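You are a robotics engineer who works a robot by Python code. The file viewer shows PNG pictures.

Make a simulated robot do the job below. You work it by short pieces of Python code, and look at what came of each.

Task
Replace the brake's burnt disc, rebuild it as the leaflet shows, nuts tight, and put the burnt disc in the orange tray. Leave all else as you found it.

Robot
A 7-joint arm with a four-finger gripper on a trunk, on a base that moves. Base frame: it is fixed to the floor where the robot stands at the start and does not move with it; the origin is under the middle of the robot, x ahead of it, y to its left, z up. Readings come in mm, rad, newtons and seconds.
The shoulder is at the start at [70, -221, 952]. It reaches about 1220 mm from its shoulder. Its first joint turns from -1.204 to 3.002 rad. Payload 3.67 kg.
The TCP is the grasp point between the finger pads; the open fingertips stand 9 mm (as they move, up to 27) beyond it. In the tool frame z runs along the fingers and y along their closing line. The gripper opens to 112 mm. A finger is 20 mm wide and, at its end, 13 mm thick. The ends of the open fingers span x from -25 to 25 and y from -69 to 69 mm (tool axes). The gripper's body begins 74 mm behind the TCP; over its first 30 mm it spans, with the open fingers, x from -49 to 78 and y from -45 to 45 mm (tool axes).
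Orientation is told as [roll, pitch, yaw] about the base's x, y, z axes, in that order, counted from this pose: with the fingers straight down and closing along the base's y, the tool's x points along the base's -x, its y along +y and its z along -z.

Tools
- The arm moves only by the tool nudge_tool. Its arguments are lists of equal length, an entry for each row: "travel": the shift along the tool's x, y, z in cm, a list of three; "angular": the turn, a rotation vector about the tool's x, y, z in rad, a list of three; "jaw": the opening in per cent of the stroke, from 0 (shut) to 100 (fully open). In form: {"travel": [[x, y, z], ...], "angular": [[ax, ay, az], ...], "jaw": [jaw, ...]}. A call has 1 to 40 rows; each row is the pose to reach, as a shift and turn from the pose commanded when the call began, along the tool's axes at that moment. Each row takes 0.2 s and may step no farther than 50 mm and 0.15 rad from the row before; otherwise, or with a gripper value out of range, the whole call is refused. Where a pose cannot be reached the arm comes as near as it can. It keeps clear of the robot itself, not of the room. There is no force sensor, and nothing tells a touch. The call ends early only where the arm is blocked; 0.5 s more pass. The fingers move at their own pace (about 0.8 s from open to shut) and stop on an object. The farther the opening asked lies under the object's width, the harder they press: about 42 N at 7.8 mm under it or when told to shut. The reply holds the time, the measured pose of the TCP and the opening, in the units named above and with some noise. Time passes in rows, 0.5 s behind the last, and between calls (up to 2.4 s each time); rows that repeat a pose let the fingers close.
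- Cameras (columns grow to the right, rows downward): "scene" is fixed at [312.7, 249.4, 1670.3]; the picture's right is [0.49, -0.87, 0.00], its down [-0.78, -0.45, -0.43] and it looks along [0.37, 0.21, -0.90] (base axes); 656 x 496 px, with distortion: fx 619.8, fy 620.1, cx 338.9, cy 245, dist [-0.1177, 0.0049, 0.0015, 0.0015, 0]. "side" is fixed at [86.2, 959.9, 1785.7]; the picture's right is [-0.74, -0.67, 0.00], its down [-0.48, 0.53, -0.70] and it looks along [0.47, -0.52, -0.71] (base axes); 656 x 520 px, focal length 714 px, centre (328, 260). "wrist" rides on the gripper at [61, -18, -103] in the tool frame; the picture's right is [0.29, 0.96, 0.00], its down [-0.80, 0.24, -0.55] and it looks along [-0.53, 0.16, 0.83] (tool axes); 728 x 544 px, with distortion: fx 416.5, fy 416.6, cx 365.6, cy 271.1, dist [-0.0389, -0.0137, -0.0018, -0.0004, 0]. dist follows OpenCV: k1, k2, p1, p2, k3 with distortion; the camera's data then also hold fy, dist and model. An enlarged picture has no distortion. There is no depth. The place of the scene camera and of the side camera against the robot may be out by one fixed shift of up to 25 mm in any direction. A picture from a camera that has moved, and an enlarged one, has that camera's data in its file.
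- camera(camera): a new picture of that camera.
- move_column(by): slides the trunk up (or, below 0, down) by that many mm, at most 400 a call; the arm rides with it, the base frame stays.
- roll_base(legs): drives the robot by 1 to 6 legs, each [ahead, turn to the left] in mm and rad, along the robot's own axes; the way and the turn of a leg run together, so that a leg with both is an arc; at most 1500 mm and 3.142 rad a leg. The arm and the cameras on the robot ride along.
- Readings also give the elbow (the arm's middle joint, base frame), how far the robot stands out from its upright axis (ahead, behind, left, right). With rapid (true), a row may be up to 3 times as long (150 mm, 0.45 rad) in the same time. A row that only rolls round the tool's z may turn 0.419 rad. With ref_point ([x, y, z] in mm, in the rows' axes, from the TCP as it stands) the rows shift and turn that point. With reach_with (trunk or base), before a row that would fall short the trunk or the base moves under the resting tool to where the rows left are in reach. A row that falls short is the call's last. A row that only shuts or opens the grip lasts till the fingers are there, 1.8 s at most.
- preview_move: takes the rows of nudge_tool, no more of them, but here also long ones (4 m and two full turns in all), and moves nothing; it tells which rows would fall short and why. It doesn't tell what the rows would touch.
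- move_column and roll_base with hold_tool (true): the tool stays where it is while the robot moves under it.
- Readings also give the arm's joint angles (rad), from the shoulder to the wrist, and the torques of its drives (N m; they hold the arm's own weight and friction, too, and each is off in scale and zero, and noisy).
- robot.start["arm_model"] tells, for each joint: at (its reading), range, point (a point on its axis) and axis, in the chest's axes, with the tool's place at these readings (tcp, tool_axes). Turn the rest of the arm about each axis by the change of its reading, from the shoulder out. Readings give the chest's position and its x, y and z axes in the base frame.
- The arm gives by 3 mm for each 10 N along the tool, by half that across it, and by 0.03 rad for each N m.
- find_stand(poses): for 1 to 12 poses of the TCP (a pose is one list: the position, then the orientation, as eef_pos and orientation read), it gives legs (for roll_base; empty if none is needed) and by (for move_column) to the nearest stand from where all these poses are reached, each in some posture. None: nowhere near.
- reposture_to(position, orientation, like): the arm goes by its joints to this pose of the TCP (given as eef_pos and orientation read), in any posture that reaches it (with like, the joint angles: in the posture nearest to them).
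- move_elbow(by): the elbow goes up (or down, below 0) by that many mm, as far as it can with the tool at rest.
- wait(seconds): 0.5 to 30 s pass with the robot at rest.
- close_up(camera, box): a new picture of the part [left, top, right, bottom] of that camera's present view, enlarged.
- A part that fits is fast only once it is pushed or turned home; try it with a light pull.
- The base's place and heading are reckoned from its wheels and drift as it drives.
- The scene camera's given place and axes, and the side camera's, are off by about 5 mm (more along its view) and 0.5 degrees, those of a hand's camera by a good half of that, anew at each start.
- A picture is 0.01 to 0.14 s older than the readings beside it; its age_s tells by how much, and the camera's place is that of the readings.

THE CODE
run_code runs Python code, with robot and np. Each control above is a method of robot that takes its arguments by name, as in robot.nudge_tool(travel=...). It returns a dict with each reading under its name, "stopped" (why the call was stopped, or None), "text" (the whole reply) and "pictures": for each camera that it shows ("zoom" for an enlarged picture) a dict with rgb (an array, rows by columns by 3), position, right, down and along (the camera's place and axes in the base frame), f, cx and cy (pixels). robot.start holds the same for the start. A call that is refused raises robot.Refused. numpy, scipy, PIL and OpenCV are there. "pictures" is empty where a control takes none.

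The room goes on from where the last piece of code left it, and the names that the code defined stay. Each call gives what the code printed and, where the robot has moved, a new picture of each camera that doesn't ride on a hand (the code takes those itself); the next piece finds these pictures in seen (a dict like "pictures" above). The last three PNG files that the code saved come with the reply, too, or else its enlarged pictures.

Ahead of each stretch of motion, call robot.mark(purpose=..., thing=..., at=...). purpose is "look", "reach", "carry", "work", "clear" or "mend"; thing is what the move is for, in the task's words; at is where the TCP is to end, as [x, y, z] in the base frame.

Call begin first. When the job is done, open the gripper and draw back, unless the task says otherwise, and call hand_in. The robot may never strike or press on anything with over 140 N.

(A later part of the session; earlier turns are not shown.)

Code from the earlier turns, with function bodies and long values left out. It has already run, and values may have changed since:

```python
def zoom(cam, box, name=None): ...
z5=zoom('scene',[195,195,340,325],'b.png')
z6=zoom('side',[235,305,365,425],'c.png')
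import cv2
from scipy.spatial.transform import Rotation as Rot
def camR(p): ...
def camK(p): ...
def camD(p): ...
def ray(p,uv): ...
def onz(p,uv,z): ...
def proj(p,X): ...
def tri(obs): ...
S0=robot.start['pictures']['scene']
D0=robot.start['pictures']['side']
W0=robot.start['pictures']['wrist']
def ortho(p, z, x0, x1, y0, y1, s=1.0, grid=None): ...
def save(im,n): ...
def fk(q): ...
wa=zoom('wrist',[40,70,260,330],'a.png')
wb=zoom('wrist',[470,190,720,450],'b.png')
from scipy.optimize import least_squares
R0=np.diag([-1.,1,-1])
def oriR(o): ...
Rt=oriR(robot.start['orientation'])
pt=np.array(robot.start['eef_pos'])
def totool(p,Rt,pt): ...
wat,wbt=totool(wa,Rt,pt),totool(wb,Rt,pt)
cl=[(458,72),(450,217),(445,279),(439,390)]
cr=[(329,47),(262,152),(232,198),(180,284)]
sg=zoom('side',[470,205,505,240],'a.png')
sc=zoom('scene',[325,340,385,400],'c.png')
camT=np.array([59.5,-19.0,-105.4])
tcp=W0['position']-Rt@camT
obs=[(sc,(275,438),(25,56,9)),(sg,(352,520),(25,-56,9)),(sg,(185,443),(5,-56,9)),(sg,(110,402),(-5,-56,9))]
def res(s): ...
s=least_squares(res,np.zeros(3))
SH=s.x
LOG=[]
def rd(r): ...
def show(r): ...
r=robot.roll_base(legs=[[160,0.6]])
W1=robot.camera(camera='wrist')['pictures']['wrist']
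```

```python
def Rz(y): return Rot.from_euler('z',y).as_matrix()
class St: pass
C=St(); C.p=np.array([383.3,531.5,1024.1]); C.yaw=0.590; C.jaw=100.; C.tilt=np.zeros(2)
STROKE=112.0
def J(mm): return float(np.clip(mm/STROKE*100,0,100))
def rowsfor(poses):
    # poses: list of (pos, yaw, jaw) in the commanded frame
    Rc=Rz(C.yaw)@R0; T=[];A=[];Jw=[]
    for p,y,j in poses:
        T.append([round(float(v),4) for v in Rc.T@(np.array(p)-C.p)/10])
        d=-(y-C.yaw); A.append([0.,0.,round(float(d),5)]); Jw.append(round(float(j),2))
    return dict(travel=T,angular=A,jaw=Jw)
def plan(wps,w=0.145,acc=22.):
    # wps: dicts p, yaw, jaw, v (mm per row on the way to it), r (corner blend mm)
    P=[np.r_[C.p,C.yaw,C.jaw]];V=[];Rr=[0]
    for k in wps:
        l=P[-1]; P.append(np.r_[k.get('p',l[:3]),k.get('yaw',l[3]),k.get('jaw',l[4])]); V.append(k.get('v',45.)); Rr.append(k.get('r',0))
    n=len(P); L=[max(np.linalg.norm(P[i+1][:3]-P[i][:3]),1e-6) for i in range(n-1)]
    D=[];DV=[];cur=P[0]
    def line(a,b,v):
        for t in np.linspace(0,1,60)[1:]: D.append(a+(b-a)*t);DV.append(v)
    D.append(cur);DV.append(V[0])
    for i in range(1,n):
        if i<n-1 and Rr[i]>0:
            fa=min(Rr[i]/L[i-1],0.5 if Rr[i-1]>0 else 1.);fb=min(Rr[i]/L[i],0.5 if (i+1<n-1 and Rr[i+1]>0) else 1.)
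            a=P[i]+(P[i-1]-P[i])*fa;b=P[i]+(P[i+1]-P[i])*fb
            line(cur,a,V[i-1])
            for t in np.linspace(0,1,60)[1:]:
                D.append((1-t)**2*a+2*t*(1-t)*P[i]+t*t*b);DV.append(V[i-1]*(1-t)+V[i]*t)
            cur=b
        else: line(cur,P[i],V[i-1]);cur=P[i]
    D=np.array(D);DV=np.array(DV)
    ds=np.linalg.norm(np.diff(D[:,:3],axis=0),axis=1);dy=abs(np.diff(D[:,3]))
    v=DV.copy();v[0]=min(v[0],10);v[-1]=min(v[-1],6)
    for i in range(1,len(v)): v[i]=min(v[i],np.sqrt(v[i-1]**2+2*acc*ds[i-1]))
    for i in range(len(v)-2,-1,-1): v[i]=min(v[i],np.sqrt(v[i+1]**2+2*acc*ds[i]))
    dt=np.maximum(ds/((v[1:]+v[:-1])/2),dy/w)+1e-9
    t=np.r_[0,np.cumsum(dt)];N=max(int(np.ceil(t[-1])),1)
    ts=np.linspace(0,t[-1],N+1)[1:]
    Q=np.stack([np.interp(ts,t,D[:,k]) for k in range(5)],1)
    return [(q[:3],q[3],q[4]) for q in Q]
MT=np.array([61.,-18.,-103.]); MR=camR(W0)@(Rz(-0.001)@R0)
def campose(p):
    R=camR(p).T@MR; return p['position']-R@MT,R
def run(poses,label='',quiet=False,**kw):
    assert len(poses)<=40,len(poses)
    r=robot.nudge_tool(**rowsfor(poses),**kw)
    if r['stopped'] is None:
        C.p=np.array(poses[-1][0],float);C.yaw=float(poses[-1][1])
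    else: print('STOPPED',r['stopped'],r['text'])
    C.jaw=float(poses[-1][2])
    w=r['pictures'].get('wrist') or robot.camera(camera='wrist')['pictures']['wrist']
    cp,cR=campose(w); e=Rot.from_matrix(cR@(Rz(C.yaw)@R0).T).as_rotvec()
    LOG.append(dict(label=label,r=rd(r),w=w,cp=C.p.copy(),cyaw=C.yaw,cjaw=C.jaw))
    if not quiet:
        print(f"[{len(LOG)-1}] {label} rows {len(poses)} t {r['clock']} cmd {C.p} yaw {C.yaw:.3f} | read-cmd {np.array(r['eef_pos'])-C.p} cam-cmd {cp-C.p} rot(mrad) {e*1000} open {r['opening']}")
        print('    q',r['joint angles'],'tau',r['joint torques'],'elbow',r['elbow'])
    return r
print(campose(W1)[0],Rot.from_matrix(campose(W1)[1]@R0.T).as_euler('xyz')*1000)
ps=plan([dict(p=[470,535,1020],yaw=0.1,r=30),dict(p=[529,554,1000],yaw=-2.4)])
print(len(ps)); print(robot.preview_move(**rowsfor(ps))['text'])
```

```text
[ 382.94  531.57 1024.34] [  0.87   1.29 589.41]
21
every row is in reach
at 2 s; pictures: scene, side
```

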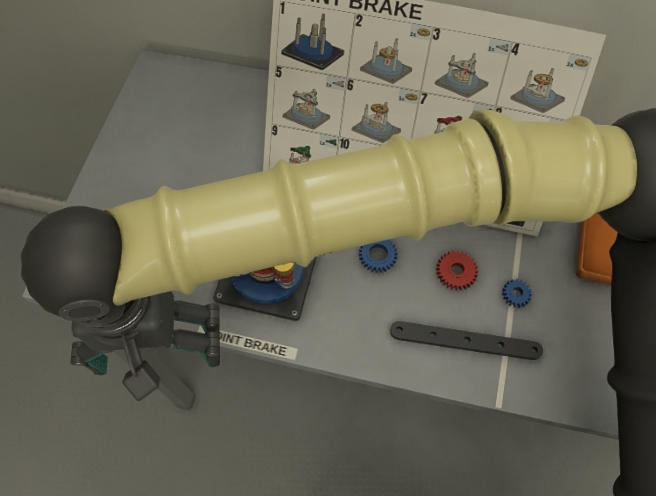

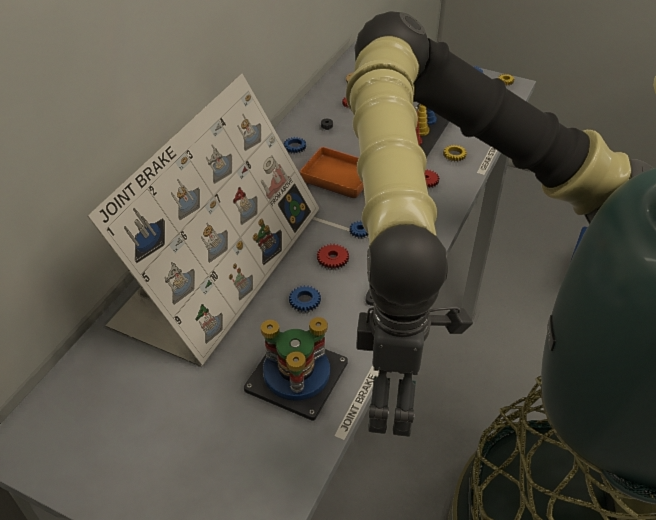

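```python
def zq(cam,box):
    return robot.close_up(camera=cam,box=[int(round(b)) for b in box])['pictures']['zoom']
REF={}
REF['all']=zq('side',[240,310,352,400]); REF['B']=zq('side',[275,345,320,381]); REF['A']=zq('side',[250,313,295,349]); REF['C']=zq('side',[295,311,340,347])
REF['g1']=zq('side',[355,385,425,441])
robot.mark(purpose='reach',thing='nut',at=[480,537,1018])
r=run(plan([dict(p=[480,537,1018],yaw=-0.15)]),'way in 1')
W2=LOG[-1]['w']; save(W2['rgb'],'a.png'); save(REF['all']['rgb'],'b.png'); save(REF['B']['rgb'],'c.png')
```

```text
[0] way in 1 rows 6 t 3.8 cmd [ 480.  537. 1018.] yaw -0.150 | read-cmd [ 0.1 -0.9 -0.1] cam-cmd [ 0.98 -0.96  0.66] rot(mrad) [-1.6   5.24 -1.27] open 112.1
    q [2.185, 0.136, 1.492, 1.707, 2.18, 1.504, -0.871] tau [41.4, 10.56, 11.19, -11.57, 0.47, -0.15, -0.01] elbow [704.9, 109.1, 1248.7]
at 4 s; pictures: scene, side, a.png, b.png, c.png
```

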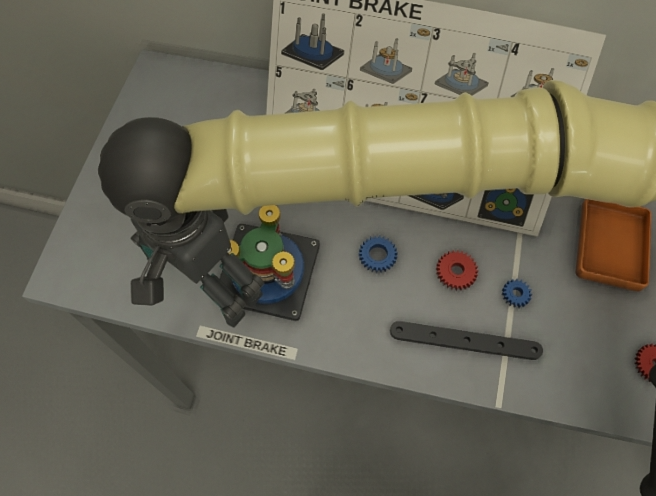

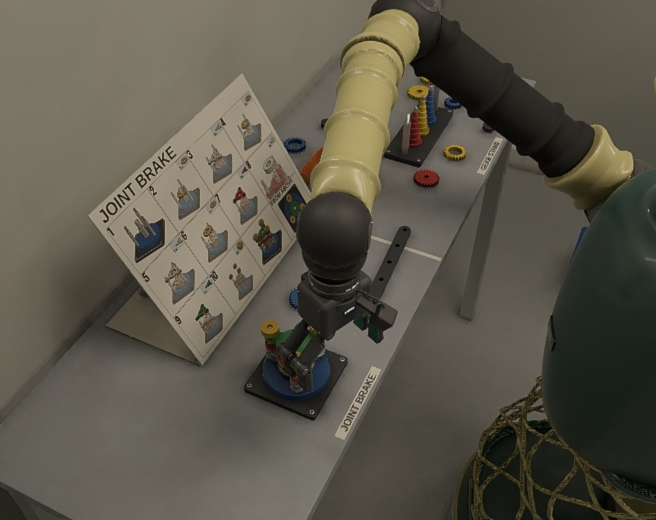

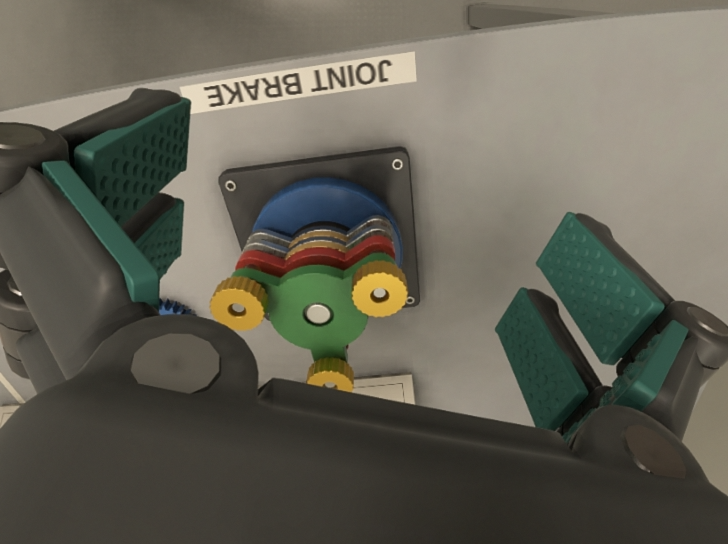

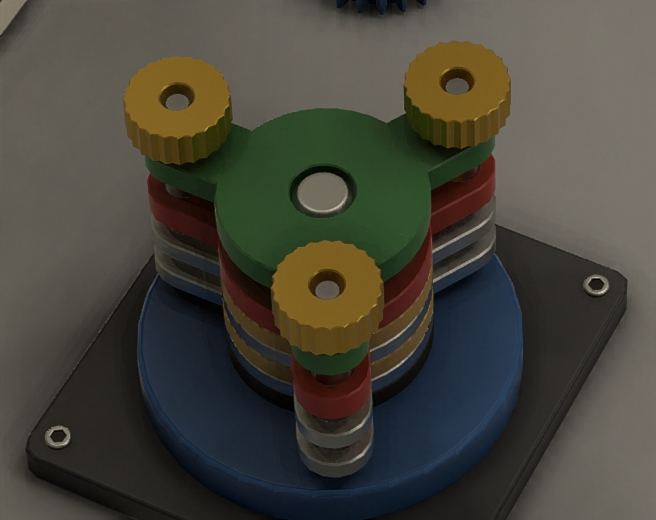

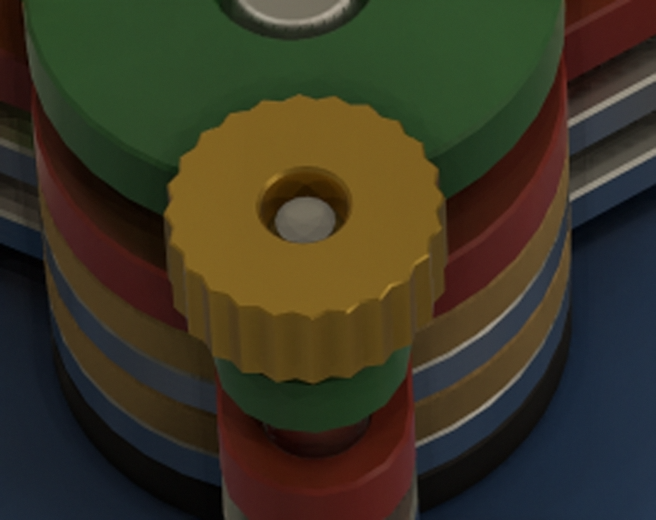

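```python
w2a=zq('wrist',[195,135,435,400]); save(w2a['rgb'],'a.png')
w2b=zq('wrist',[270,195,420,330]); save(w2b['rgb'],'b.png')
s2=zq('scene',[205,195,330,330]); save(s2['rgb'],'c.png')
```

```text
at 4 s; pictures: a.png, b.png, c.png
```

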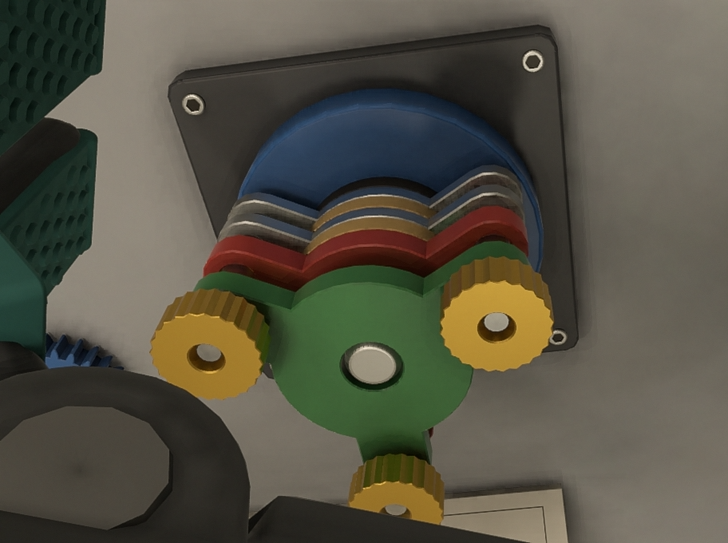

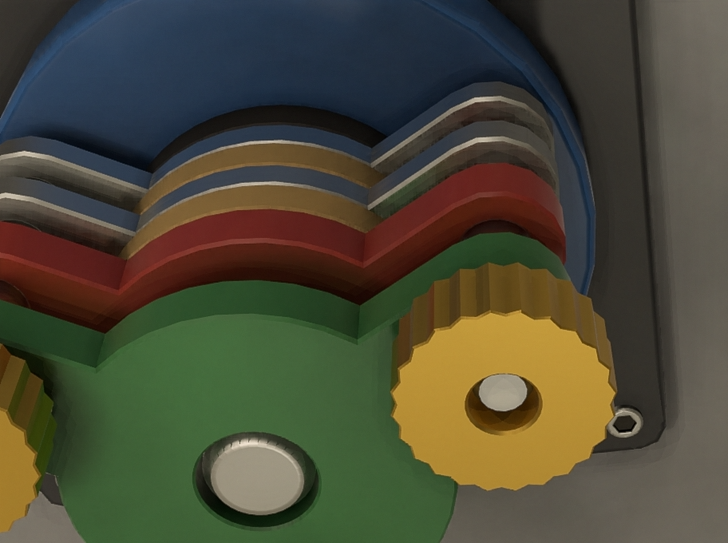

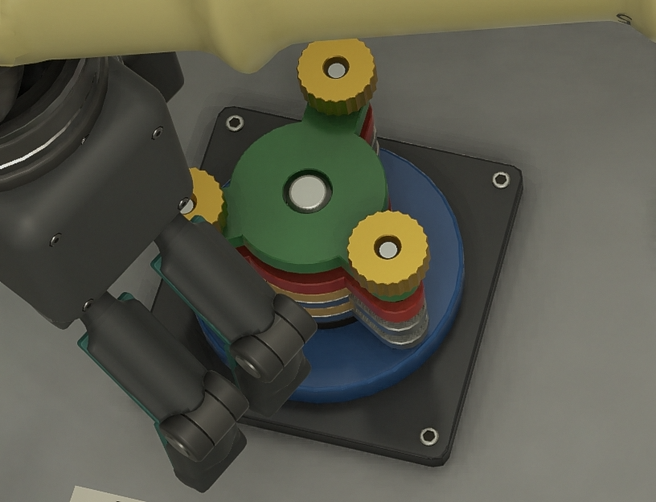

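```python
def kind(p):
    if np.allclose(p['position'],S0['position'],atol=.2): return 'scene'
    if np.allclose(p['position'],D0['position'],atol=.2): return 'side'
    return 'wrist'
PAR=dict(bx=559,by=525,byaw=0.286,Rp=41.5,znut=957,zpost=954,zshaft=943,s=53.7,zs=869,tip0=9.)
for c in('scene','side'):
    for i,k in enumerate('xyzabc'): PAR[c+k]=[-2,20,-4,0,0,0][i]
for k in 'xyzabc': PAR['wrist'+k]=0.
def fix(p,P=None):
    P=P or PAR; k=kind(p); q=dict(p); Rc=camR(p)
    t=np.array([P[k+a] for a in 'xyz']); dR=Rot.from_rotvec(np.array([P[k+a] for a in 'abc'])/1000).as_matrix()
    if k=='wrist':
        R=Rc.T@MR; q['position']=p['position']+R@t; dR=R@dR@R.T
    else: q['position']=p['position']+t
    M=Rc@dR.T; q['right'],q['down'],q['along']=M
    return q
def bpt(P,r,ang,z): a=P['byaw']+np.radians(ang); return np.array([P['bx']+r*np.cos(a),P['by']+r*np.sin(a),z])
ANG=dict(A=0,B=120,C=240)
nut=lambda n:(lambda P:bpt(P,P['Rp'],ANG[n],P['znut']))
post=lambda n:(lambda P:bpt(P,P['Rp'],ANG[n],P['zpost']))
shaft=lambda P:bpt(P,0,0,P['zshaft'])
screw=lambda a:(lambda P:bpt(P,P['s']*2**.5,a,P['zs']))
def tool(w,X):
    cp,cR=campose(w); return lambda P:cp+cR@np.array([X[0],X[1],P['tip0'] if X[2] is None else X[2]])
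OBS=[]
def add(p,l,sig=1.):
    for f,uv in l: OBS.append((p,f,np.array(uv,float),sig))
add(z5,[(post('A'),(337,74)),(post('B'),(179,214)),(post('C'),(390,260)),(nut('A'),(336.5,71)),(nut('B'),(178,211)),(nut('C'),(390,257)),(shaft,(307,200)),(screw(45),(231,128)),(screw(135),(142,388)),(screw(225),(433,453)),(screw(315),(507,187))])
add(s2,[(post('A'),(336,70)),(post('C'),(387.5,250)),(shaft,(307.5,191)),(screw(45),(234.5,122.5)),(screw(225),(429,436.5)),(screw(315),(501,179.5))])
add(z6,[(screw(45),(108,350)),(screw(135),(380,464)),(screw(225),(512,236))])
add(REF['all'],[(post('A'),(177,102)),(post('B'),(327.5,289.5)),(post('C'),(457,86)),(nut('A'),(177.5,96)),(nut('B'),(327,283.5)),(nut('C'),(457,80)),(shaft,(322,192)),(screw(45),(57,437)),(screw(225),(596,285))])
add(w2a,[(nut('C'),(206,357)),(nut('B'),(497,326)),(shaft,(372,364)),(screw(225),(193,104)),(screw(135),(533,61)),(screw(45),(558,337)),(post('C'),(209,352)),(post('B'),(497,321)),(post('A'),(396,509))])
add(w2b,[(nut('B'),(503,401)),(post('B'),(503,392)),(shaft,(257,477)),(screw(45),(624,423))],1.5)
add(wa,[(tool(W0,(x,-56,None)),uv) for x,uv in zip((25,5,-5,-25),cl)],2)
add(wb,[(tool(W0,(x,56,None)),uv) for x,uv in zip((25,5,-5,-25),cr)],2)
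add(s2,[(tool(W2,(25,-56,None)),(118,415))],1e3)
def solve(OBS,extra_prior={},show=True):
    keys=list(PAR); x0=np.array([PAR[k] for k in keys],float)
    def res(x):
        P=dict(zip(keys,x)); cache={};out=[]
        for p,f,uv,sig in OBS:
            if id(p) not in cache: cache[id(p)]=fix(p,P)
            out.append((proj(cache[id(p)],f(P))[0]-uv)/sig)
        pr=[(P['tip0']-9)/0.2]
        for k in 'xyz': pr+= [P['wrist'+k]/3,(P['scene'+k]-P['side'+k])/6,(P['scene'+k]+P['side'+k])/50]
        for k in 'abc': pr+= [P['wrist'+k]/4,P['scene'+k]/8,P['side'+k]/8]
        for k,(m,s) in extra_prior.items(): pr.append((P[k]-m)/s)
        return np.r_[np.concatenate(out),pr]
    s=least_squares(res,x0,x_scale='jac'); cov=np.linalg.pinv(s.jac.T@s.jac)
    PAR.update(dict(zip(keys,map(float,s.x))))
    if show:
        print(', '.join(f'{k} {v:.4f}' if 'yaw' in k else f'{k} {v:.2f}±{np.sqrt(cov[i,i]):.1f}' for i,(k,v) in enumerate(PAR.items())))
        e=s.fun[:2*len(OBS)].reshape(-1,2); print('rms',e.std(),'worst',[(i,e[i].round(1).tolist()) for i in np.argsort(-np.abs(e).max(1))[:5]])
OBS.pop(); solve(OBS)
for n in 'ABC': print(n,nut(n)(PAR))
```

```text
bx 563.51±0.2, by 515.20±0.1, byaw 0.2349, Rp 41.31±0.1, znut 967.60±0.3, zpost 964.32±0.3, zshaft 949.55±0.4, s 53.46±0.1, zs 876.94±0.4, tip0 9.14±0.2, scenex -6.39±2.0, sceney 26.48±2.0, scenez 1.85±1.8, scenea -4.77±2.3, sceneb 1.37±2.4, scenec -48.02±2.5, sidex 5.09±4.4, sidey 21.89±4.2, sidez -1.54±4.2, sidea 5.37±4.0, sideb -15.00±4.3, sidec -36.22±3.2, wristx -0.24±0.2, wristy -5.25±0.1, wristz -4.16±0.3, wrista -19.05±0.8, wristb 5.01±0.4, wristc 27.81±0.9
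rms 6.917830717354373 worst [(np.int64(12), [-9.6, -19.7]), (np.int64(15), [-7.2, -19.3]), (np.int64(13), [-5.8, -17.8]), (np.int64(14), [2.3, -17.8]), (np.int64(11), [-4.5, -17.0])]
A [603.68 524.82 967.6 ]
B [535.1  545.19 967.6 ]
C [551.75 475.6  967.6 ]
at 4 s; pictures: none, as the robot has not moved
```

```python
for p in (z5,s2): print({k:v for k,v in p.items() if k!='rgb'},p['rgb'].shape)
for p,uvs in((z5,[(337,74),(307,200),(433,453)]),(s2,[(336,70),(307.5,191),(429,436.5)])):
    print([onz(p,uv,z) for uv,z in zip(uvs,(960,947,874))])
for i,(p,f,uv,sig) in enumerate(OBS): print(i,kind(p),uv,proj(fix(p),f(PAR))[0]-uv)
```

```text
{'position': array([ 312.7,  249.4, 1670.3]), 'right': array([ 0.49, -0.87,  0.  ]), 'down': array([-0.78, -0.45, -0.43]), 'along': array([ 0.37,  0.21, -0.9 ]), 'f': 2373.4, 'cx': 603.9, 'cy': 193.0, 'age_s': 0.031} (502, 656, 3)
{'position': array([ 312.4,  249.4, 1670.3]), 'right': array([ 0.49, -0.87,  0.  ]), 'down': array([-0.78, -0.45, -0.43]), 'along': array([ 0.37,  0.21, -0.9 ]), 'f': 2286.5, 'cx': 593.4, 'cy': 185.9, 'age_s': 0.045} (502, 656, 3)
[array([600.5 , 517.37, 960.  ]), array([560.04, 505.22, 947.  ]), array([523.76, 438.9 , 874.  ])]
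[array([600.57, 517.73, 960.  ]), array([560.3 , 505.53, 947.  ]), array([523.46, 438.8 , 874.  ])]
0 scene [337.  74.] [-0.    0.52]
1 scene [179. 214.] [0.45 0.13]
2 scene [390. 260.] [-0.34  0.85]
3 scene [336.5  71. ] [-0.46 -1.08]
4 scene [178. 211.] [-0.13 -1.06]
5 scene [390. 257.] [-1.13 -0.2 ]
6 scene [307. 200.] [0.02 0.85]
7 scene [231. 128.] [ 0.81 -0.91]
8 scene [142. 388.] [ 0.59 -0.51]
9 scene [433. 453.] [-0.65  1.11]
10 scene [507. 187.] [0.97 0.32]
11 wrist [336.  70.] [ -4.53 -17.02]
12 wrist [387.5 250. ] [ -9.55 -19.73]
13 wrist [307.5 191. ] [ -5.81 -17.82]
14 wrist [234.5 122.5] [  2.33 -17.76]
15 wrist [429.  436.5] [ -7.22 -19.31]
16 wrist [501.  179.5] [ -2.14 -15.56]
17 side [108. 350.] [ 1.1  -0.27]
18 side [380. 464.] [-2.34 -0.53]
19 side [512. 236.] [1.29 0.79]
20 wrist [177. 102.] [3.38 6.3 ]
21 wrist [327.5 289.5] [-3.72  6.8 ]
22 wrist [457.  86.] [1.81 7.53]
23 wrist [177.5  96. ] [1.85 4.19]
24 wrist [327.  283.5] [-3.97  4.78]
25 wrist [457.  80.] [1.4 5.4]
26 wrist [322. 192.] [2.26 8.26]
27 wrist [ 57. 437.] [8.12 6.11]
28 wrist [596. 285.] [10.25  8.72]
29 wrist [206. 357.] [-8.44  3.63]
30 wrist [497. 326.] [-1.85  2.16]
31 wrist [372. 364.] [-4.6  -0.61]
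32 wrist [193. 104.] [-10.05  -5.57]
33 wrist [533.  61.] [-4.64 -5.89]
34 wrist [558. 337.] [-6.09 -2.12]
35 wrist [209. 352.] [-8.08  0.07]
36 wrist [497. 321.] [-2.48 -1.11]
37 wrist [396. 509.] [-5.36  1.5 ]
38 wrist [503. 401.] [-2.66  3.87]
39 wrist [503. 392.] [-3.91 -3.5 ]
40 wrist [257. 477.] [-9.51 -2.41]
41 wrist [624. 423.] [-11.33  -4.82]
42 wrist [458.  72.] [25.96 26.39]
43 wrist [450. 217.] [26.64 20.56]
44 wrist [445. 279.] [28.44 19.36]
45 wrist [439. 390.] [28.8  15.79]
46 wrist [329.  47.] [ 9.47 -5.61]
47 wrist [262. 152.] [13.72 -5.71]
48 wrist [232. 198.] [15.81 -5.06]
49 wrist [180. 284.] [17.74 -7.34]
at 4 s; pictures: none, as the robot has not moved
```

```python
FIXED={'scene':s2,'side':REF['all']}
def kind(p):
    if np.linalg.norm(p['position']-S0['position'])<30: return 'scene'
    if np.linalg.norm(p['position']-D0['position'])<30: return 'side'
    return 'wrist'
def fix(p,P=None):
    P=P or PAR; k=kind(p); q=dict(p); base=FIXED.get(k,p); Rc=camR(base)
    t=np.array([P[k+a] for a in 'xyz']); dR=Rot.from_rotvec(np.array([P[k+a] for a in 'abc'])/1000).as_matrix()
    if k=='wrist':
        R=Rc.T@MR; q['position']=p['position']+R@t; dR=R@dR@R.T
    else: q['position']=base['position']+t
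    M=Rc@dR.T; q['right'],q['down'],q['along']=M
    return q
solve(OBS)
for n in 'ABC': print(n,nut(n)(PAR))
print(Rot.from_matrix(camR(s2).T@camR(z5)).as_rotvec()*1000, REF['all']['position']-D0['position'])
```

```text
bx 569.06±1.3, by 521.36±0.2, byaw 0.2731, Rp 41.65±0.4, znut 961.08±1.5, zpost 958.95±1.5, zshaft 944.54±1.7, s 53.69±0.5, zs 871.91±2.4, tip0 9.01±0.2, scenex 3.52±2.0, sceney 20.22±2.4, scenez -2.64±5.2, scenea -1.45±2.2, sceneb -3.25±2.2, scenec -12.88±2.7, sidex 9.75±3.5, sidey 22.23±3.9, sidez -2.71±6.7, sidea -1.63±2.5, sideb -1.82±2.6, sidec -9.66±2.7, wristx -1.58±0.3, wristy -1.46±0.3, wristz -2.32±0.3, wrista -3.20±1.6, wristb 0.88±2.4, wristc -0.77±1.8
rms 0.38435283510692847 worst [(np.int64(13), [-0.2, 1.3]), (np.int64(48), [0.3, 0.9]), (np.int64(39), [-0.1, -0.8]), (np.int64(23), [-0.8, 0.2]), (np.int64(11), [0.1, 0.8])]
A [609.17 532.59 961.08]
B [539.28 550.47 961.08]
C [558.74 481.01 961.08]
[0. 0. 0.] [-0.3  0.   0. ]
at 4 s; pictures: none, as the robot has not moved
```

```python
nB=nut('B')(PAR)
robot.mark(purpose='reach',thing='nut',at=[nB[0],nB[1],980])
tgt=dict(p=[nB[0],nB[1],1003],yaw=-3.85,jaw=J(44))
ps=plan([tgt],w=0.36)
print(len(ps), robot.preview_move(**rowsfor(ps))['text'])
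try:
    r=run(ps,'over B')
except robot.Refused as e:
    print('refused',e); r=run(plan([tgt]),'over B')
W3=LOG[-1]['w']; save(W3['rgb'],'a.png')
d3=zq('side',[240,300,352,400]); save(d3['rgb'],'b.png')
s3=zq('scene',[185,195,330,330]); save(s3['rgb'],'c.png')
```

```text
11 every row is in reach
refused row 1 steps farther than a row can; nothing moved
[1] over B rows 26 t 9.5 cmd [ 539.28  550.47 1003.  ] yaw -3.850 | read-cmd [ 0.22 -1.07  0.1 ] cam-cmd [ 0.43 -0.91 -0.29] rot(mrad) [1.3  2.97 1.61] open 43.5
    q [2.508, 0.038, 1.026, 1.648, 2.557, 1.22, 2.436] tau [36.93, 15.09, 7.15, -17.28, 0.01, -0.11, 0.04] elbow [595.4, 90.1, 1361.8]
at 10 s; pictures: scene, side, a.png, b.png, c.png
```

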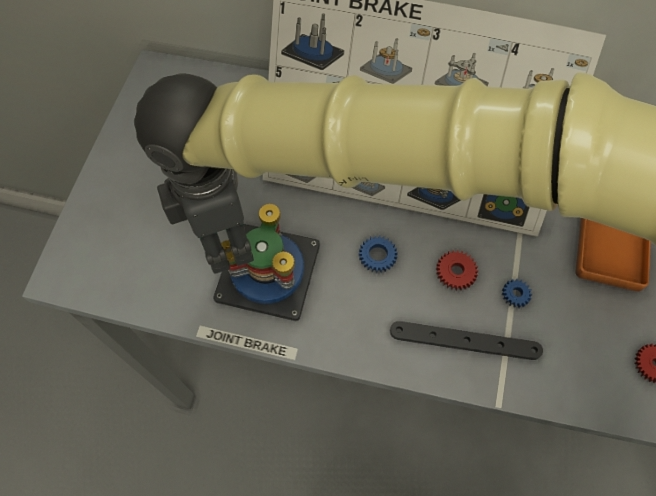

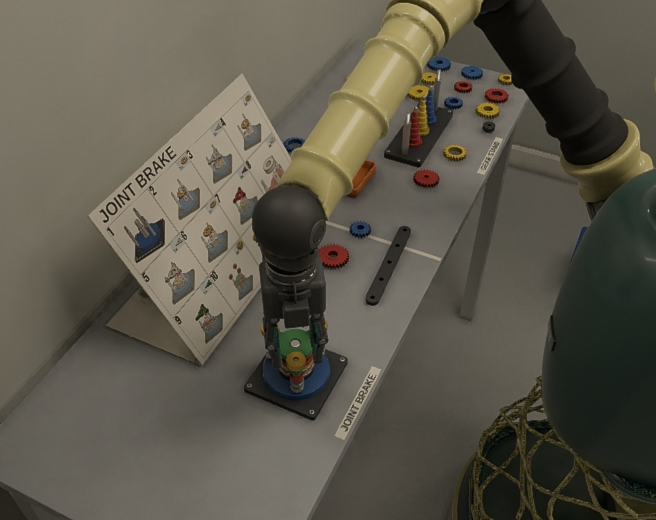

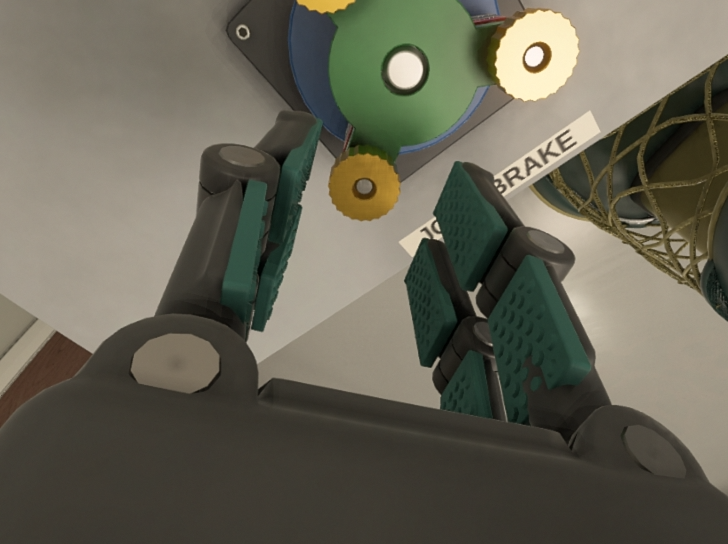

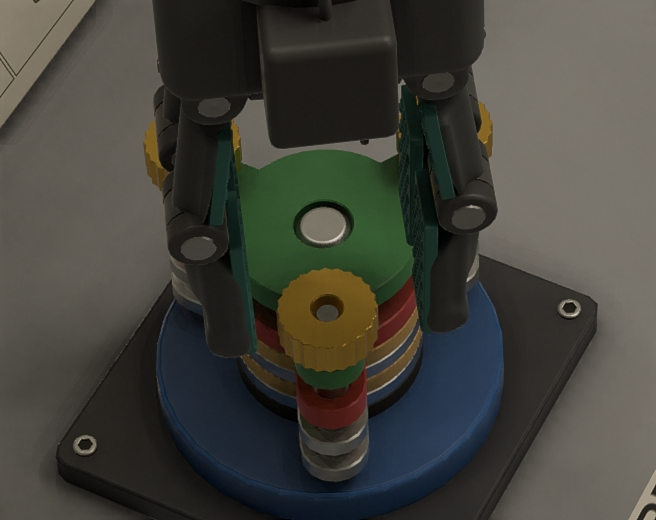

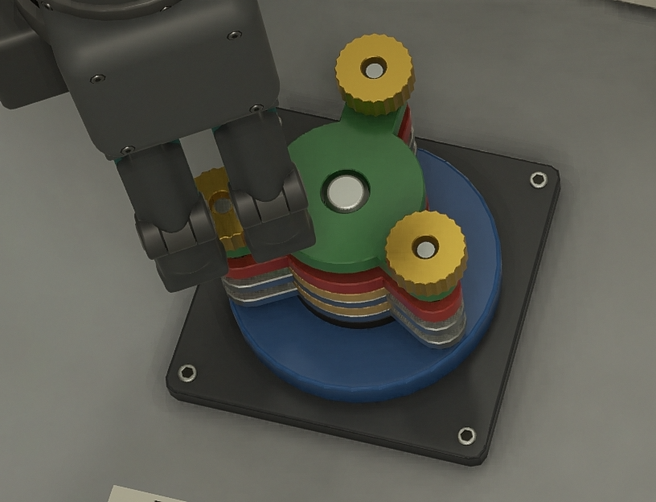

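```python
w3a=zq('wrist',[280,95,500,300]); save(w3a['rgb'],'a.png')
w3b=zq('wrist',[215,0,600,130]); save(w3b['rgb'],'b.png')
d3b=zq('side',[268,340,330,385]); save(d3b['rgb'],'c.png')
for n in 'ABC': print(n,proj(fix(w3a),nut(n)(PAR)),proj(fix(w3b),nut(n)(PAR)))
```

```text
A [[ 192.15 -353.06]] [[207.72 -16.9 ]]
B [[300.32 264.01]] [[283.16 413.48]]
C [[762.45 -89.81]] [[605.48 166.7 ]]
at 10 s; pictures: a.png, b.png, c.png
```

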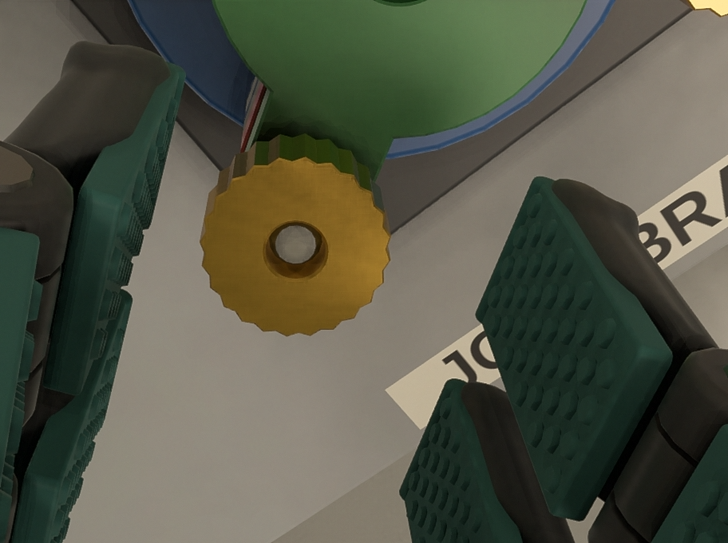

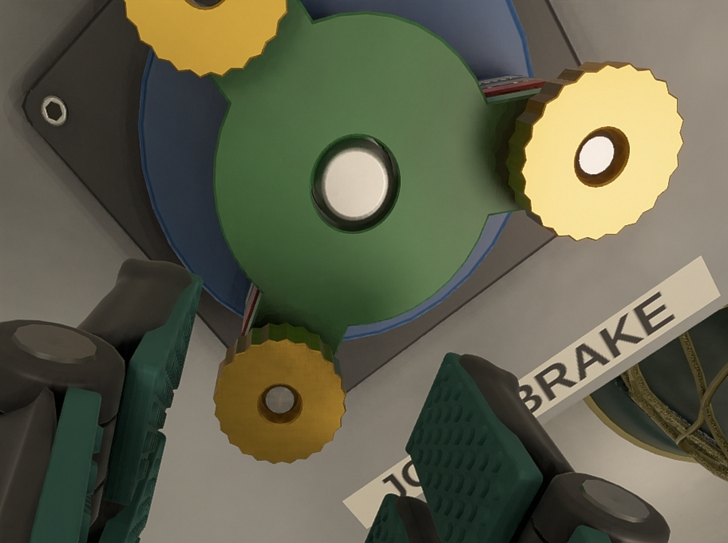

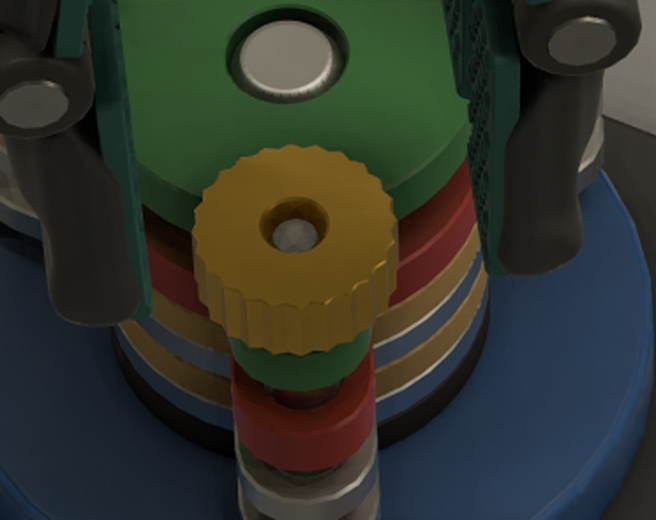

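```python
add(w3a,[(nut('B'),(295.5,249)),(post('B'),(295.5,243))])
add(w3b,[(nut('B'),(280,403)),(nut('C'),(602,157)),(post('C'),(596,155)),(shaft,(356,183)),(screw(45),(53.5,111))])
PAR['tip44']=26.;PAR['h44']=21.75
def tool2(w,x,sy,hk,tk):
    cp,cR=campose(w); return lambda P:cp+cR@np.array([x,sy*P[hk],P[tk]])
add(w3a,[(tool2(W3,25,-1,'h44','tip44'),(186,68)),(tool2(W3,25,1,'h44','tip44'),(535,176)),(tool2(W3,5,1,'h44','tip44'),(475,316)),(tool2(W3,-5,1,'h44','tip44'),(445,378)),(tool2(W3,-25,1,'h44','tip44'),(399,494))],2)
add(d3b,[(tool2(W3,25,-1,'h44','tip44'),(489,275)),(tool2(W3,25,1,'h44','tip44'),(152,319))],3)
solve(OBS)
for n in 'ABC': print(n,nut(n)(PAR))
```

```text
bx 573.78±0.1, by 519.82±0.1, byaw 0.2743, Rp 43.47±0.1, znut 958.93±0.4, zpost 956.52±0.4, zshaft 941.15±0.5, s 56.71±0.2, zs 863.03±0.7, tip0 9.01±0.2, scenex 0.36±1.8, sceney 10.06±1.8, scenez 38.19±2.4, scenea -8.85±2.0, sceneb 4.38±2.1, scenec -11.73±2.4, sidex 20.61±2.7, sidey 16.18±2.5, sidez 86.73±3.3, sidea 33.17±2.1, sideb 39.02±2.3, sidec -6.45±2.5, wristx 3.11±0.2, wristy -2.20±0.2, wristz -5.45±0.3, wrista 3.62±1.2, wristb -8.83±1.7, wristc -2.34±1.5, tip44 42.99±0.5, h44 17.46±0.1
rms 16.142507468344256 worst [(np.int64(62), [-104.0, -49.1]), (np.int64(63), [87.8, -72.5]), (np.int64(61), [-16.7, -30.3]), (np.int64(57), [27.0, 0.4]), (np.int64(58), [-26.7, -15.9])]
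A [615.63 531.59 958.93]
B [542.66 550.17 958.93]
C [563.06 477.7  958.93]
at 10 s; pictures: none, as the robot has not moved
```

```python
OBS=OBS[:-2]
add(d3b,[(tool2(W3,-25,1,'h44','tip44'),(489,275)),(tool2(W3,-25,-1,'h44','tip44'),(152,319))],3)
solve(OBS)
for n in 'ABC': print(n,nut(n)(PAR))
```

```text
bx 570.66±0.1, by 521.15±0.1, byaw 0.2697, Rp 41.95±0.1, znut 958.90±0.4, zpost 956.72±0.4, zshaft 942.25±0.5, s 54.23±0.1, zs 868.56±0.7, tip0 9.01±0.2, scenex 2.69±1.7, sceney 19.60±1.7, scenez 2.40±2.3, scenea -2.91±2.1, sceneb -2.15±2.1, scenec -16.29±2.4, sidex 9.45±2.3, sidey 25.43±2.2, sidez 4.40±3.2, sidea 0.76±2.1, sideb -0.33±2.2, sidec -12.24±2.3, wristx -1.77±0.2, wristy -1.24±0.2, wristz -2.46±0.3, wrista -2.17±1.1, wristb 2.65±1.6, wristc 0.42±1.4, tip44 26.59±0.4, h44 22.08±0.1
rms 0.538657725433248 worst [(np.int64(60), [1.6, 0.5]), (np.int64(53), [-0.3, -1.4]), (np.int64(54), [1.4, -0.9]), (np.int64(55), [-1.3, 0.6]), (np.int64(32), [1.3, 0.1])]
A [611.1  532.33 958.9 ]
B [540.77 550.58 958.9 ]
C [560.13 480.55 958.9 ]
at 10 s; pictures: none, as the robot has not moved
```

```python
def oncyl(p,uv,c,R):
    o,d=ray(p,uv); a=d[:2]@d[:2];b=2*d[:2]@(o[:2]-c[:2]);cc=(o[:2]-c[:2])@(o[:2]-c[:2])-R*R
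    t=(-b-np.sqrt(b*b-4*a*cc))/(2*a); return o+d*t
def circ(c,R,z=None,n=90):
    a=np.linspace(0,2*np.pi,n); return np.stack([c[0]+R*np.cos(a),c[1]+R*np.sin(a),np.full(n,c[2] if z is None else z)],1)
def over(p,curves,name=None,col=(0,255,255),dots=True):
    im=np.ascontiguousarray(p['rgb']).copy(); q=fix(p)
    for cv in curves:
        uv=proj(q,cv)
        for u in uv:
            if np.all(np.abs(u)<5000): cv2.circle(im,(int(round(u[0]*8)),int(round(u[1]*8))),6,col,-1,cv2.LINE_AA,3)
    if name: save(im,name)
    return im
bc=bpt(PAR,0,0,0)
for z in (946,948,950):
    print(z,[round(float(np.linalg.norm(onz(fix(w3b),uv,z)[:2]-bc[:2])),2) for uv in[(215,175),(365,13),(420,310),(480,85),(240,268)]],
      [round(float(np.linalg.norm(onz(fix(w2a),uv,z)[:2]-bc[:2])),2) for uv in[(365,282),(272,365),(350,436),(471,385)]],
      [round(float(np.linalg.norm(onz(fix(REF['all']),uv,z)[:2]-bc[:2])),2) for uv in[(325,108),(215,190),(431,185)]])
for R in (27,27.5):
    print(R,[round(float(oncyl(fix(w2b),(258,v),bc,R)[2]),1) for v in (313,281,238,209,184,167,143,127,106)])
print('nut R',[np.linalg.norm(onz(fix(w3a),uv,PAR['znut'])[:2]-nut('B')(PAR)[:2]).round(2) for uv in[(200,240),(390,236),(290,335),(305,158)]])
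print('nut bottom',oncyl(fix(w2b),(497,264),nut('B')(PAR),13.5),oncyl(fix(REF['B']),(310,382),nut('B')(PAR),13.5))
print('blue top/table', [onz(fix(w2a),uv,z) for uv,z in [((549,28),860)]])
over(w2b,[circ(bc,27.2,948.5),circ(nut('B')(PAR),13.5)],'a.png')
```

```text
946 [27.3, 27.37, 27.87, 27.26, 27.49] [29.95, 26.85, 24.56, 27.65] [24.86, 27.58, 28.21]
948 [27.17, 27.31, 27.19, 26.95, 27.15] [31.28, 26.49, 22.62, 27.42] [23.23, 27.57, 28.34]
950 [27.04, 27.26, 26.51, 26.65, 26.82] [32.61, 26.25, 20.67, 27.3] [21.61, 27.65, 28.56]
27 [941.4, 933.6, 922.3, 914.1, 906.6, 901.3, 893.4, 887.9, 880.3]
27.5 [942.1, 934.4, 923.1, 915.0, 907.5, 902.2, 894.4, 888.9, 881.3]
nut R [np.float64(13.83), np.float64(13.79), np.float64(13.78), np.float64(13.55)]
nut bottom [527.5  548.09 948.54] [531.29 560.2  947.66]
blue top/table [array([495.52, 563.15, 860.  ])]
at 10 s; pictures: a.png
```

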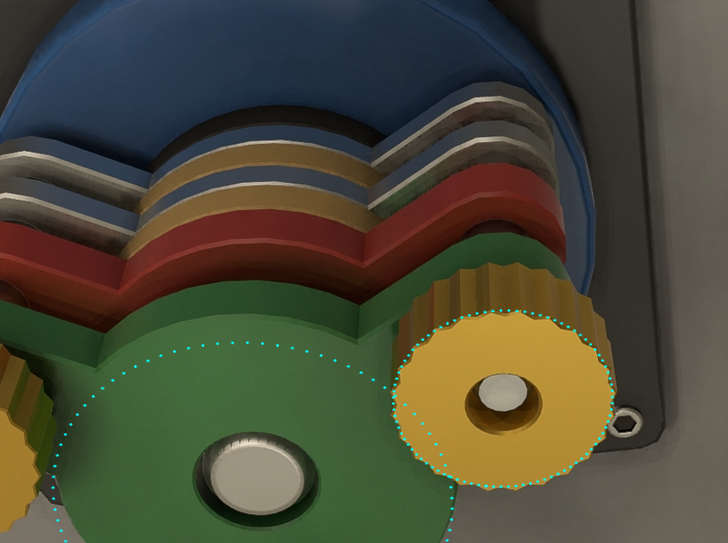

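```python
C.p=C.p+np.array([0.4,-0.9,0.1])
nB=nut('B')(PAR); TIP=26.6
robot.mark(purpose='reach',thing='nut',at=[nB[0],nB[1],974])
ps=plan([dict(p=[nB[0],nB[1],993],yaw=-4.1,v=15,r=5),dict(p=[nB[0],nB[1],974],yaw=-4.25,jaw=J(37),v=12)])
ps.append((ps[-1][0],ps[-1][1],J(14)))
r=run(ps,'grip B')
def looks(wbox=(270,110,490,300),dbox=(255,315,345,390),sbox=(195,195,320,300)):
    w=zq('wrist',wbox); d=zq('side',dbox); s=zq('scene',sbox)
    LOG[-1].update(wz=w,dz=d,sz=s); save(w['rgb'],'a.png'); save(d['rgb'],'b.png'); save(s['rgb'],'c.png'); return w,d,s
looks();
```

```text
[2] grip B rows 5 t 11.6 cmd [540.77 550.58 974.  ] yaw -4.250 | read-cmd [-0.77 -0.58  0.3 ] cam-cmd [-1.47  0.02  0.61] rot(mrad) [-0.22  0.44  0.89] open 25.3
    q [2.553, -0.017, 0.929, 1.672, 2.644, 1.129, 2.77] tau [35.9, 19.22, 5.64, -19.29, -0.41, -0.38, 0.05] elbow [566.4, 103.8, 1373.2]
at 12 s; pictures: scene, side, a.png, b.png, c.png
```

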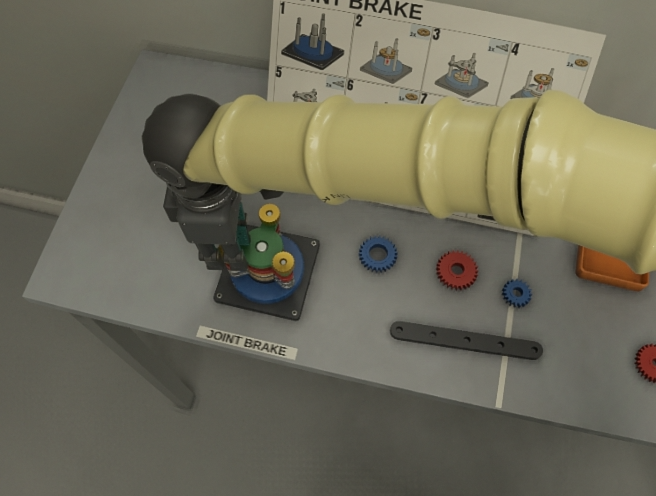

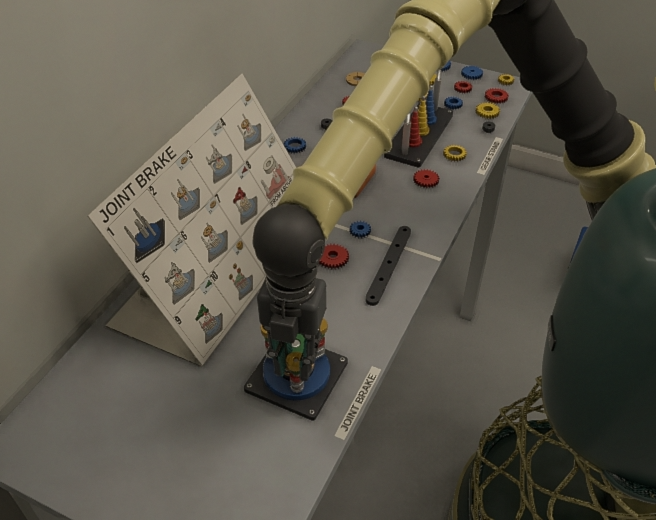

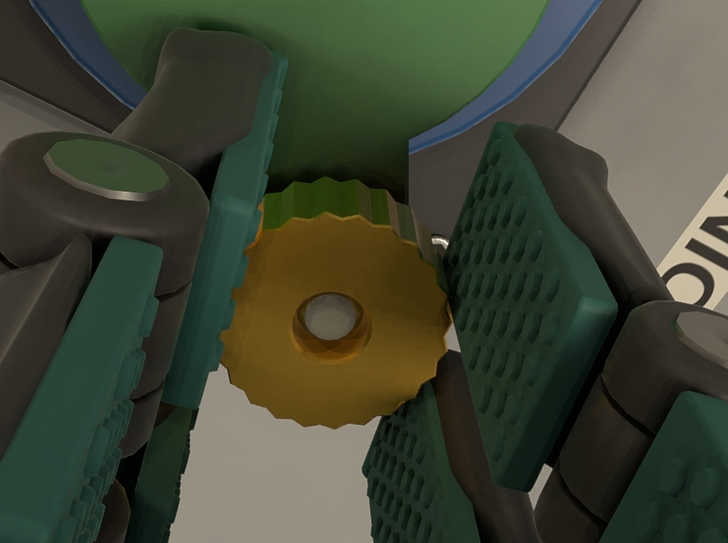

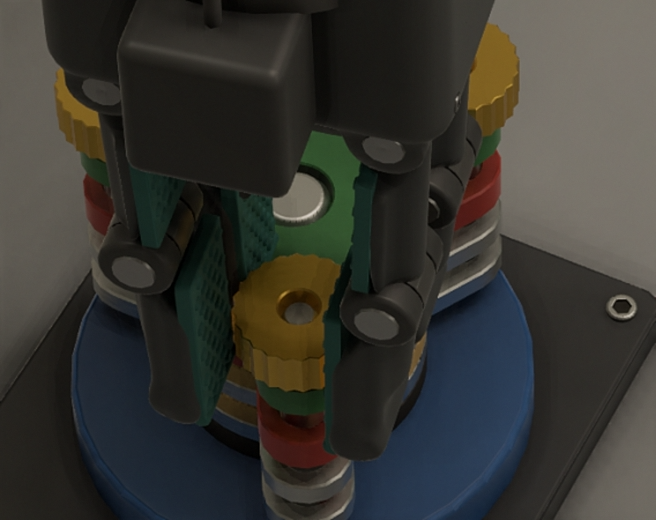

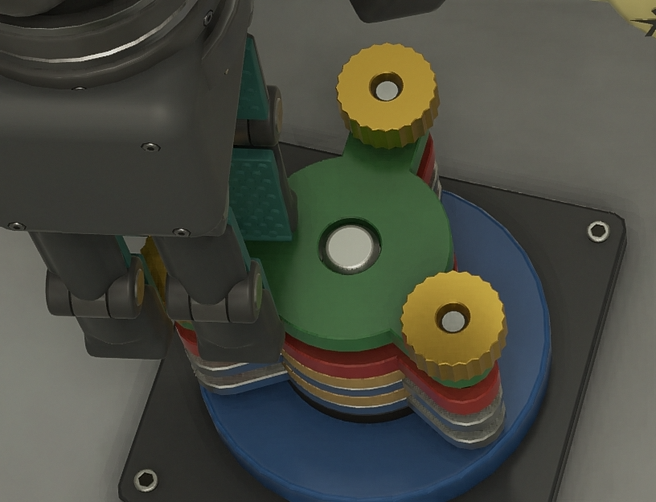

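```python
def intool(p):
    cp,cR=campose(p); return totool(fix(p),cR,cp)
w=LOG[-1]['wz']; cp,cR=campose(w)
zt=cp[2]-PAR['znut']; print('nut in tool',onz(intool(w),(331,328),zt),'world',onz(fix(w),(331,328),PAR['znut']), 'tcp',cp)
def rollrows(y0,y1,p,jaw,dz=0.,step=0.41,soft=True):
    tot=abs(y1-y0); s=[0.15,0.3] if soft else []
    rest=tot-sum(s)-0.2; n=int(np.ceil(rest/step)); s=s+[rest/n]*n+[0.2]
    f=np.cumsum(s)/tot
    return [(np.array(p,float)+[0,0,dz*k],y0+(y1-y0)*k,jaw) for k in f]
robot.mark(purpose='work',thing='nut',at=list(C.p+[0,0,2]))
try:
    r=run(rollrows(C.yaw,C.yaw+5.6,C.p,C.jaw,dz=2.),'unscrew B1')
except robot.Refused as e:
    print('refused',e); r=run(rollrows(C.yaw,C.yaw+5.6,C.p,C.jaw),'unscrew B1')
looks();
```

```text
nut in tool [-0.09  0.08 15.7 ] world [539.18 550.65 958.9 ] tcp [539.29 550.6  974.61]
[3] unscrew B1 rows 16 t 15.3 cmd [540.77 550.58 976.  ] yaw 1.350 | read-cmd [ 0.43  1.32 -1.2 ] cam-cmd [-0.4  -0.54 -0.66] rot(mrad) [-1.11  1.99  1.94] open 24.8
    q [1.888, 0.166, 1.696, 1.674, 1.906, 1.707, -2.353] tau [48.94, 9.03, 13.34, -8.4, -0.37, 0.74, -0.01] elbow [769.8, 132.6, 1117.5]
at 15 s; pictures: scene, side, a.png, b.png, c.png
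```

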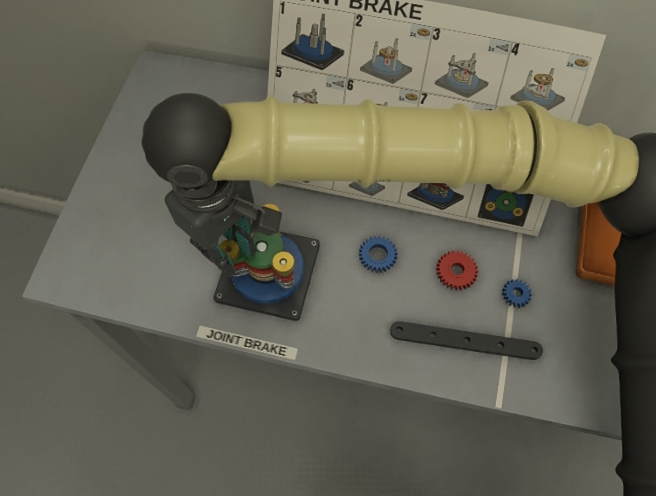

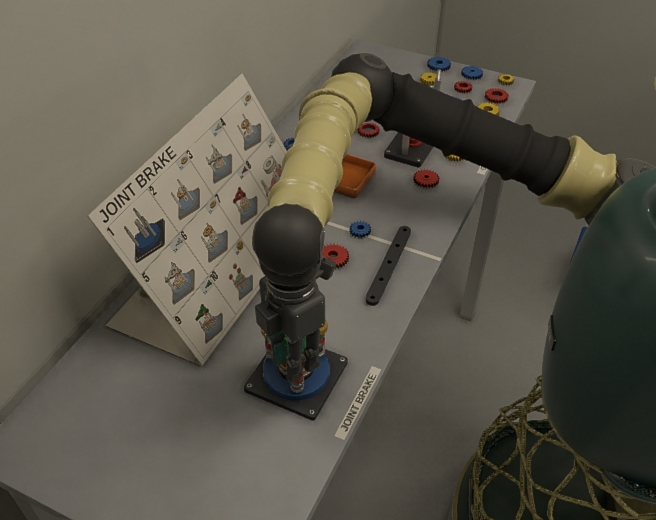

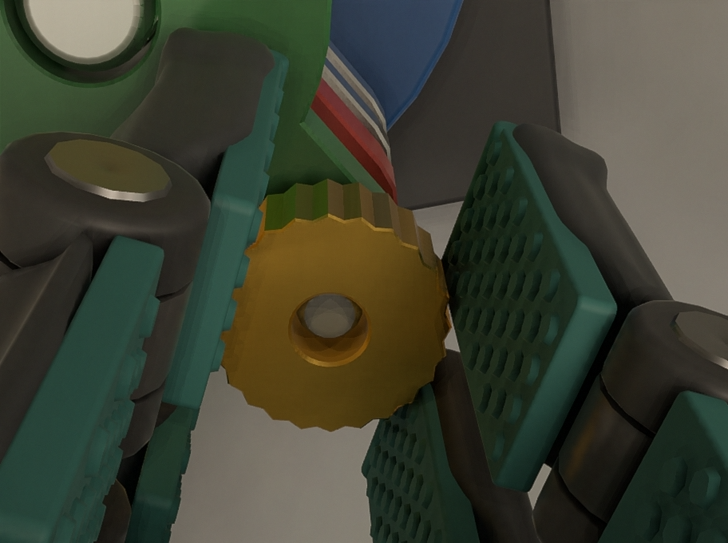

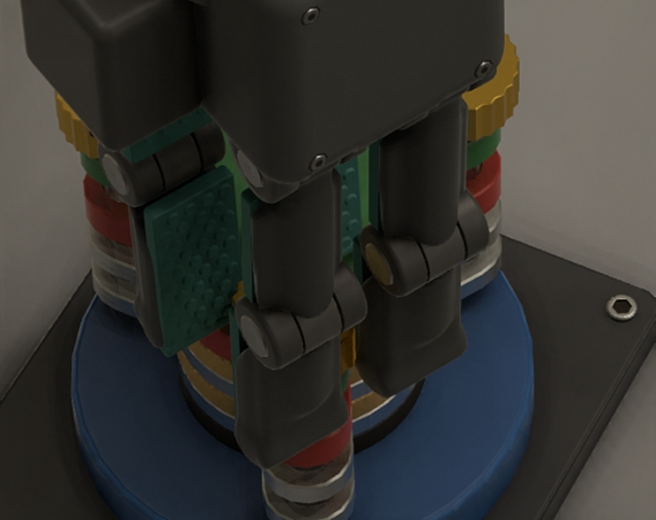

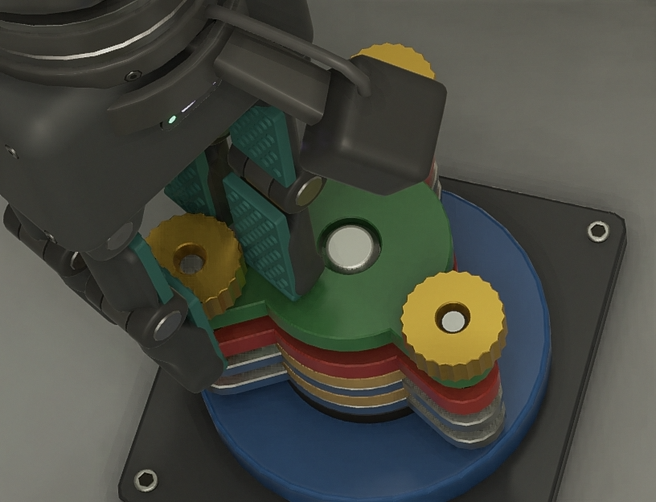

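```python
def flat(p,c,z,half=16,s=14):
    return ortho(fix(p),z,c[0]-half,c[0]+half,c[1]-half,c[1]+half,s)
a=LOG[2]['wz']['rgb'][230:430,230:430];b=LOG[3]['wz']['rgb'][230:430,230:430]
save(np.hstack([cv2.resize(x,None,fx=3,fy=3,interpolation=cv2.INTER_CUBIC) for x in(a,b)]),'a.png')
sB=zq('scene',[214,236,246,262]); save(sB['rgb'],'b.png')
lf=zq('scene',[345,150,410,200]); save(lf['rgb'],'c.png')
print(proj(fix(sB),[nut('B')(PAR),post('B')(PAR),nut('B')(PAR)+[0,0,1]]))
```

```text
[[303.19 260.33]
 [307.12 270.84]
 [301.38 255.51]]
at 15 s; pictures: a.png, b.png, c.png
```

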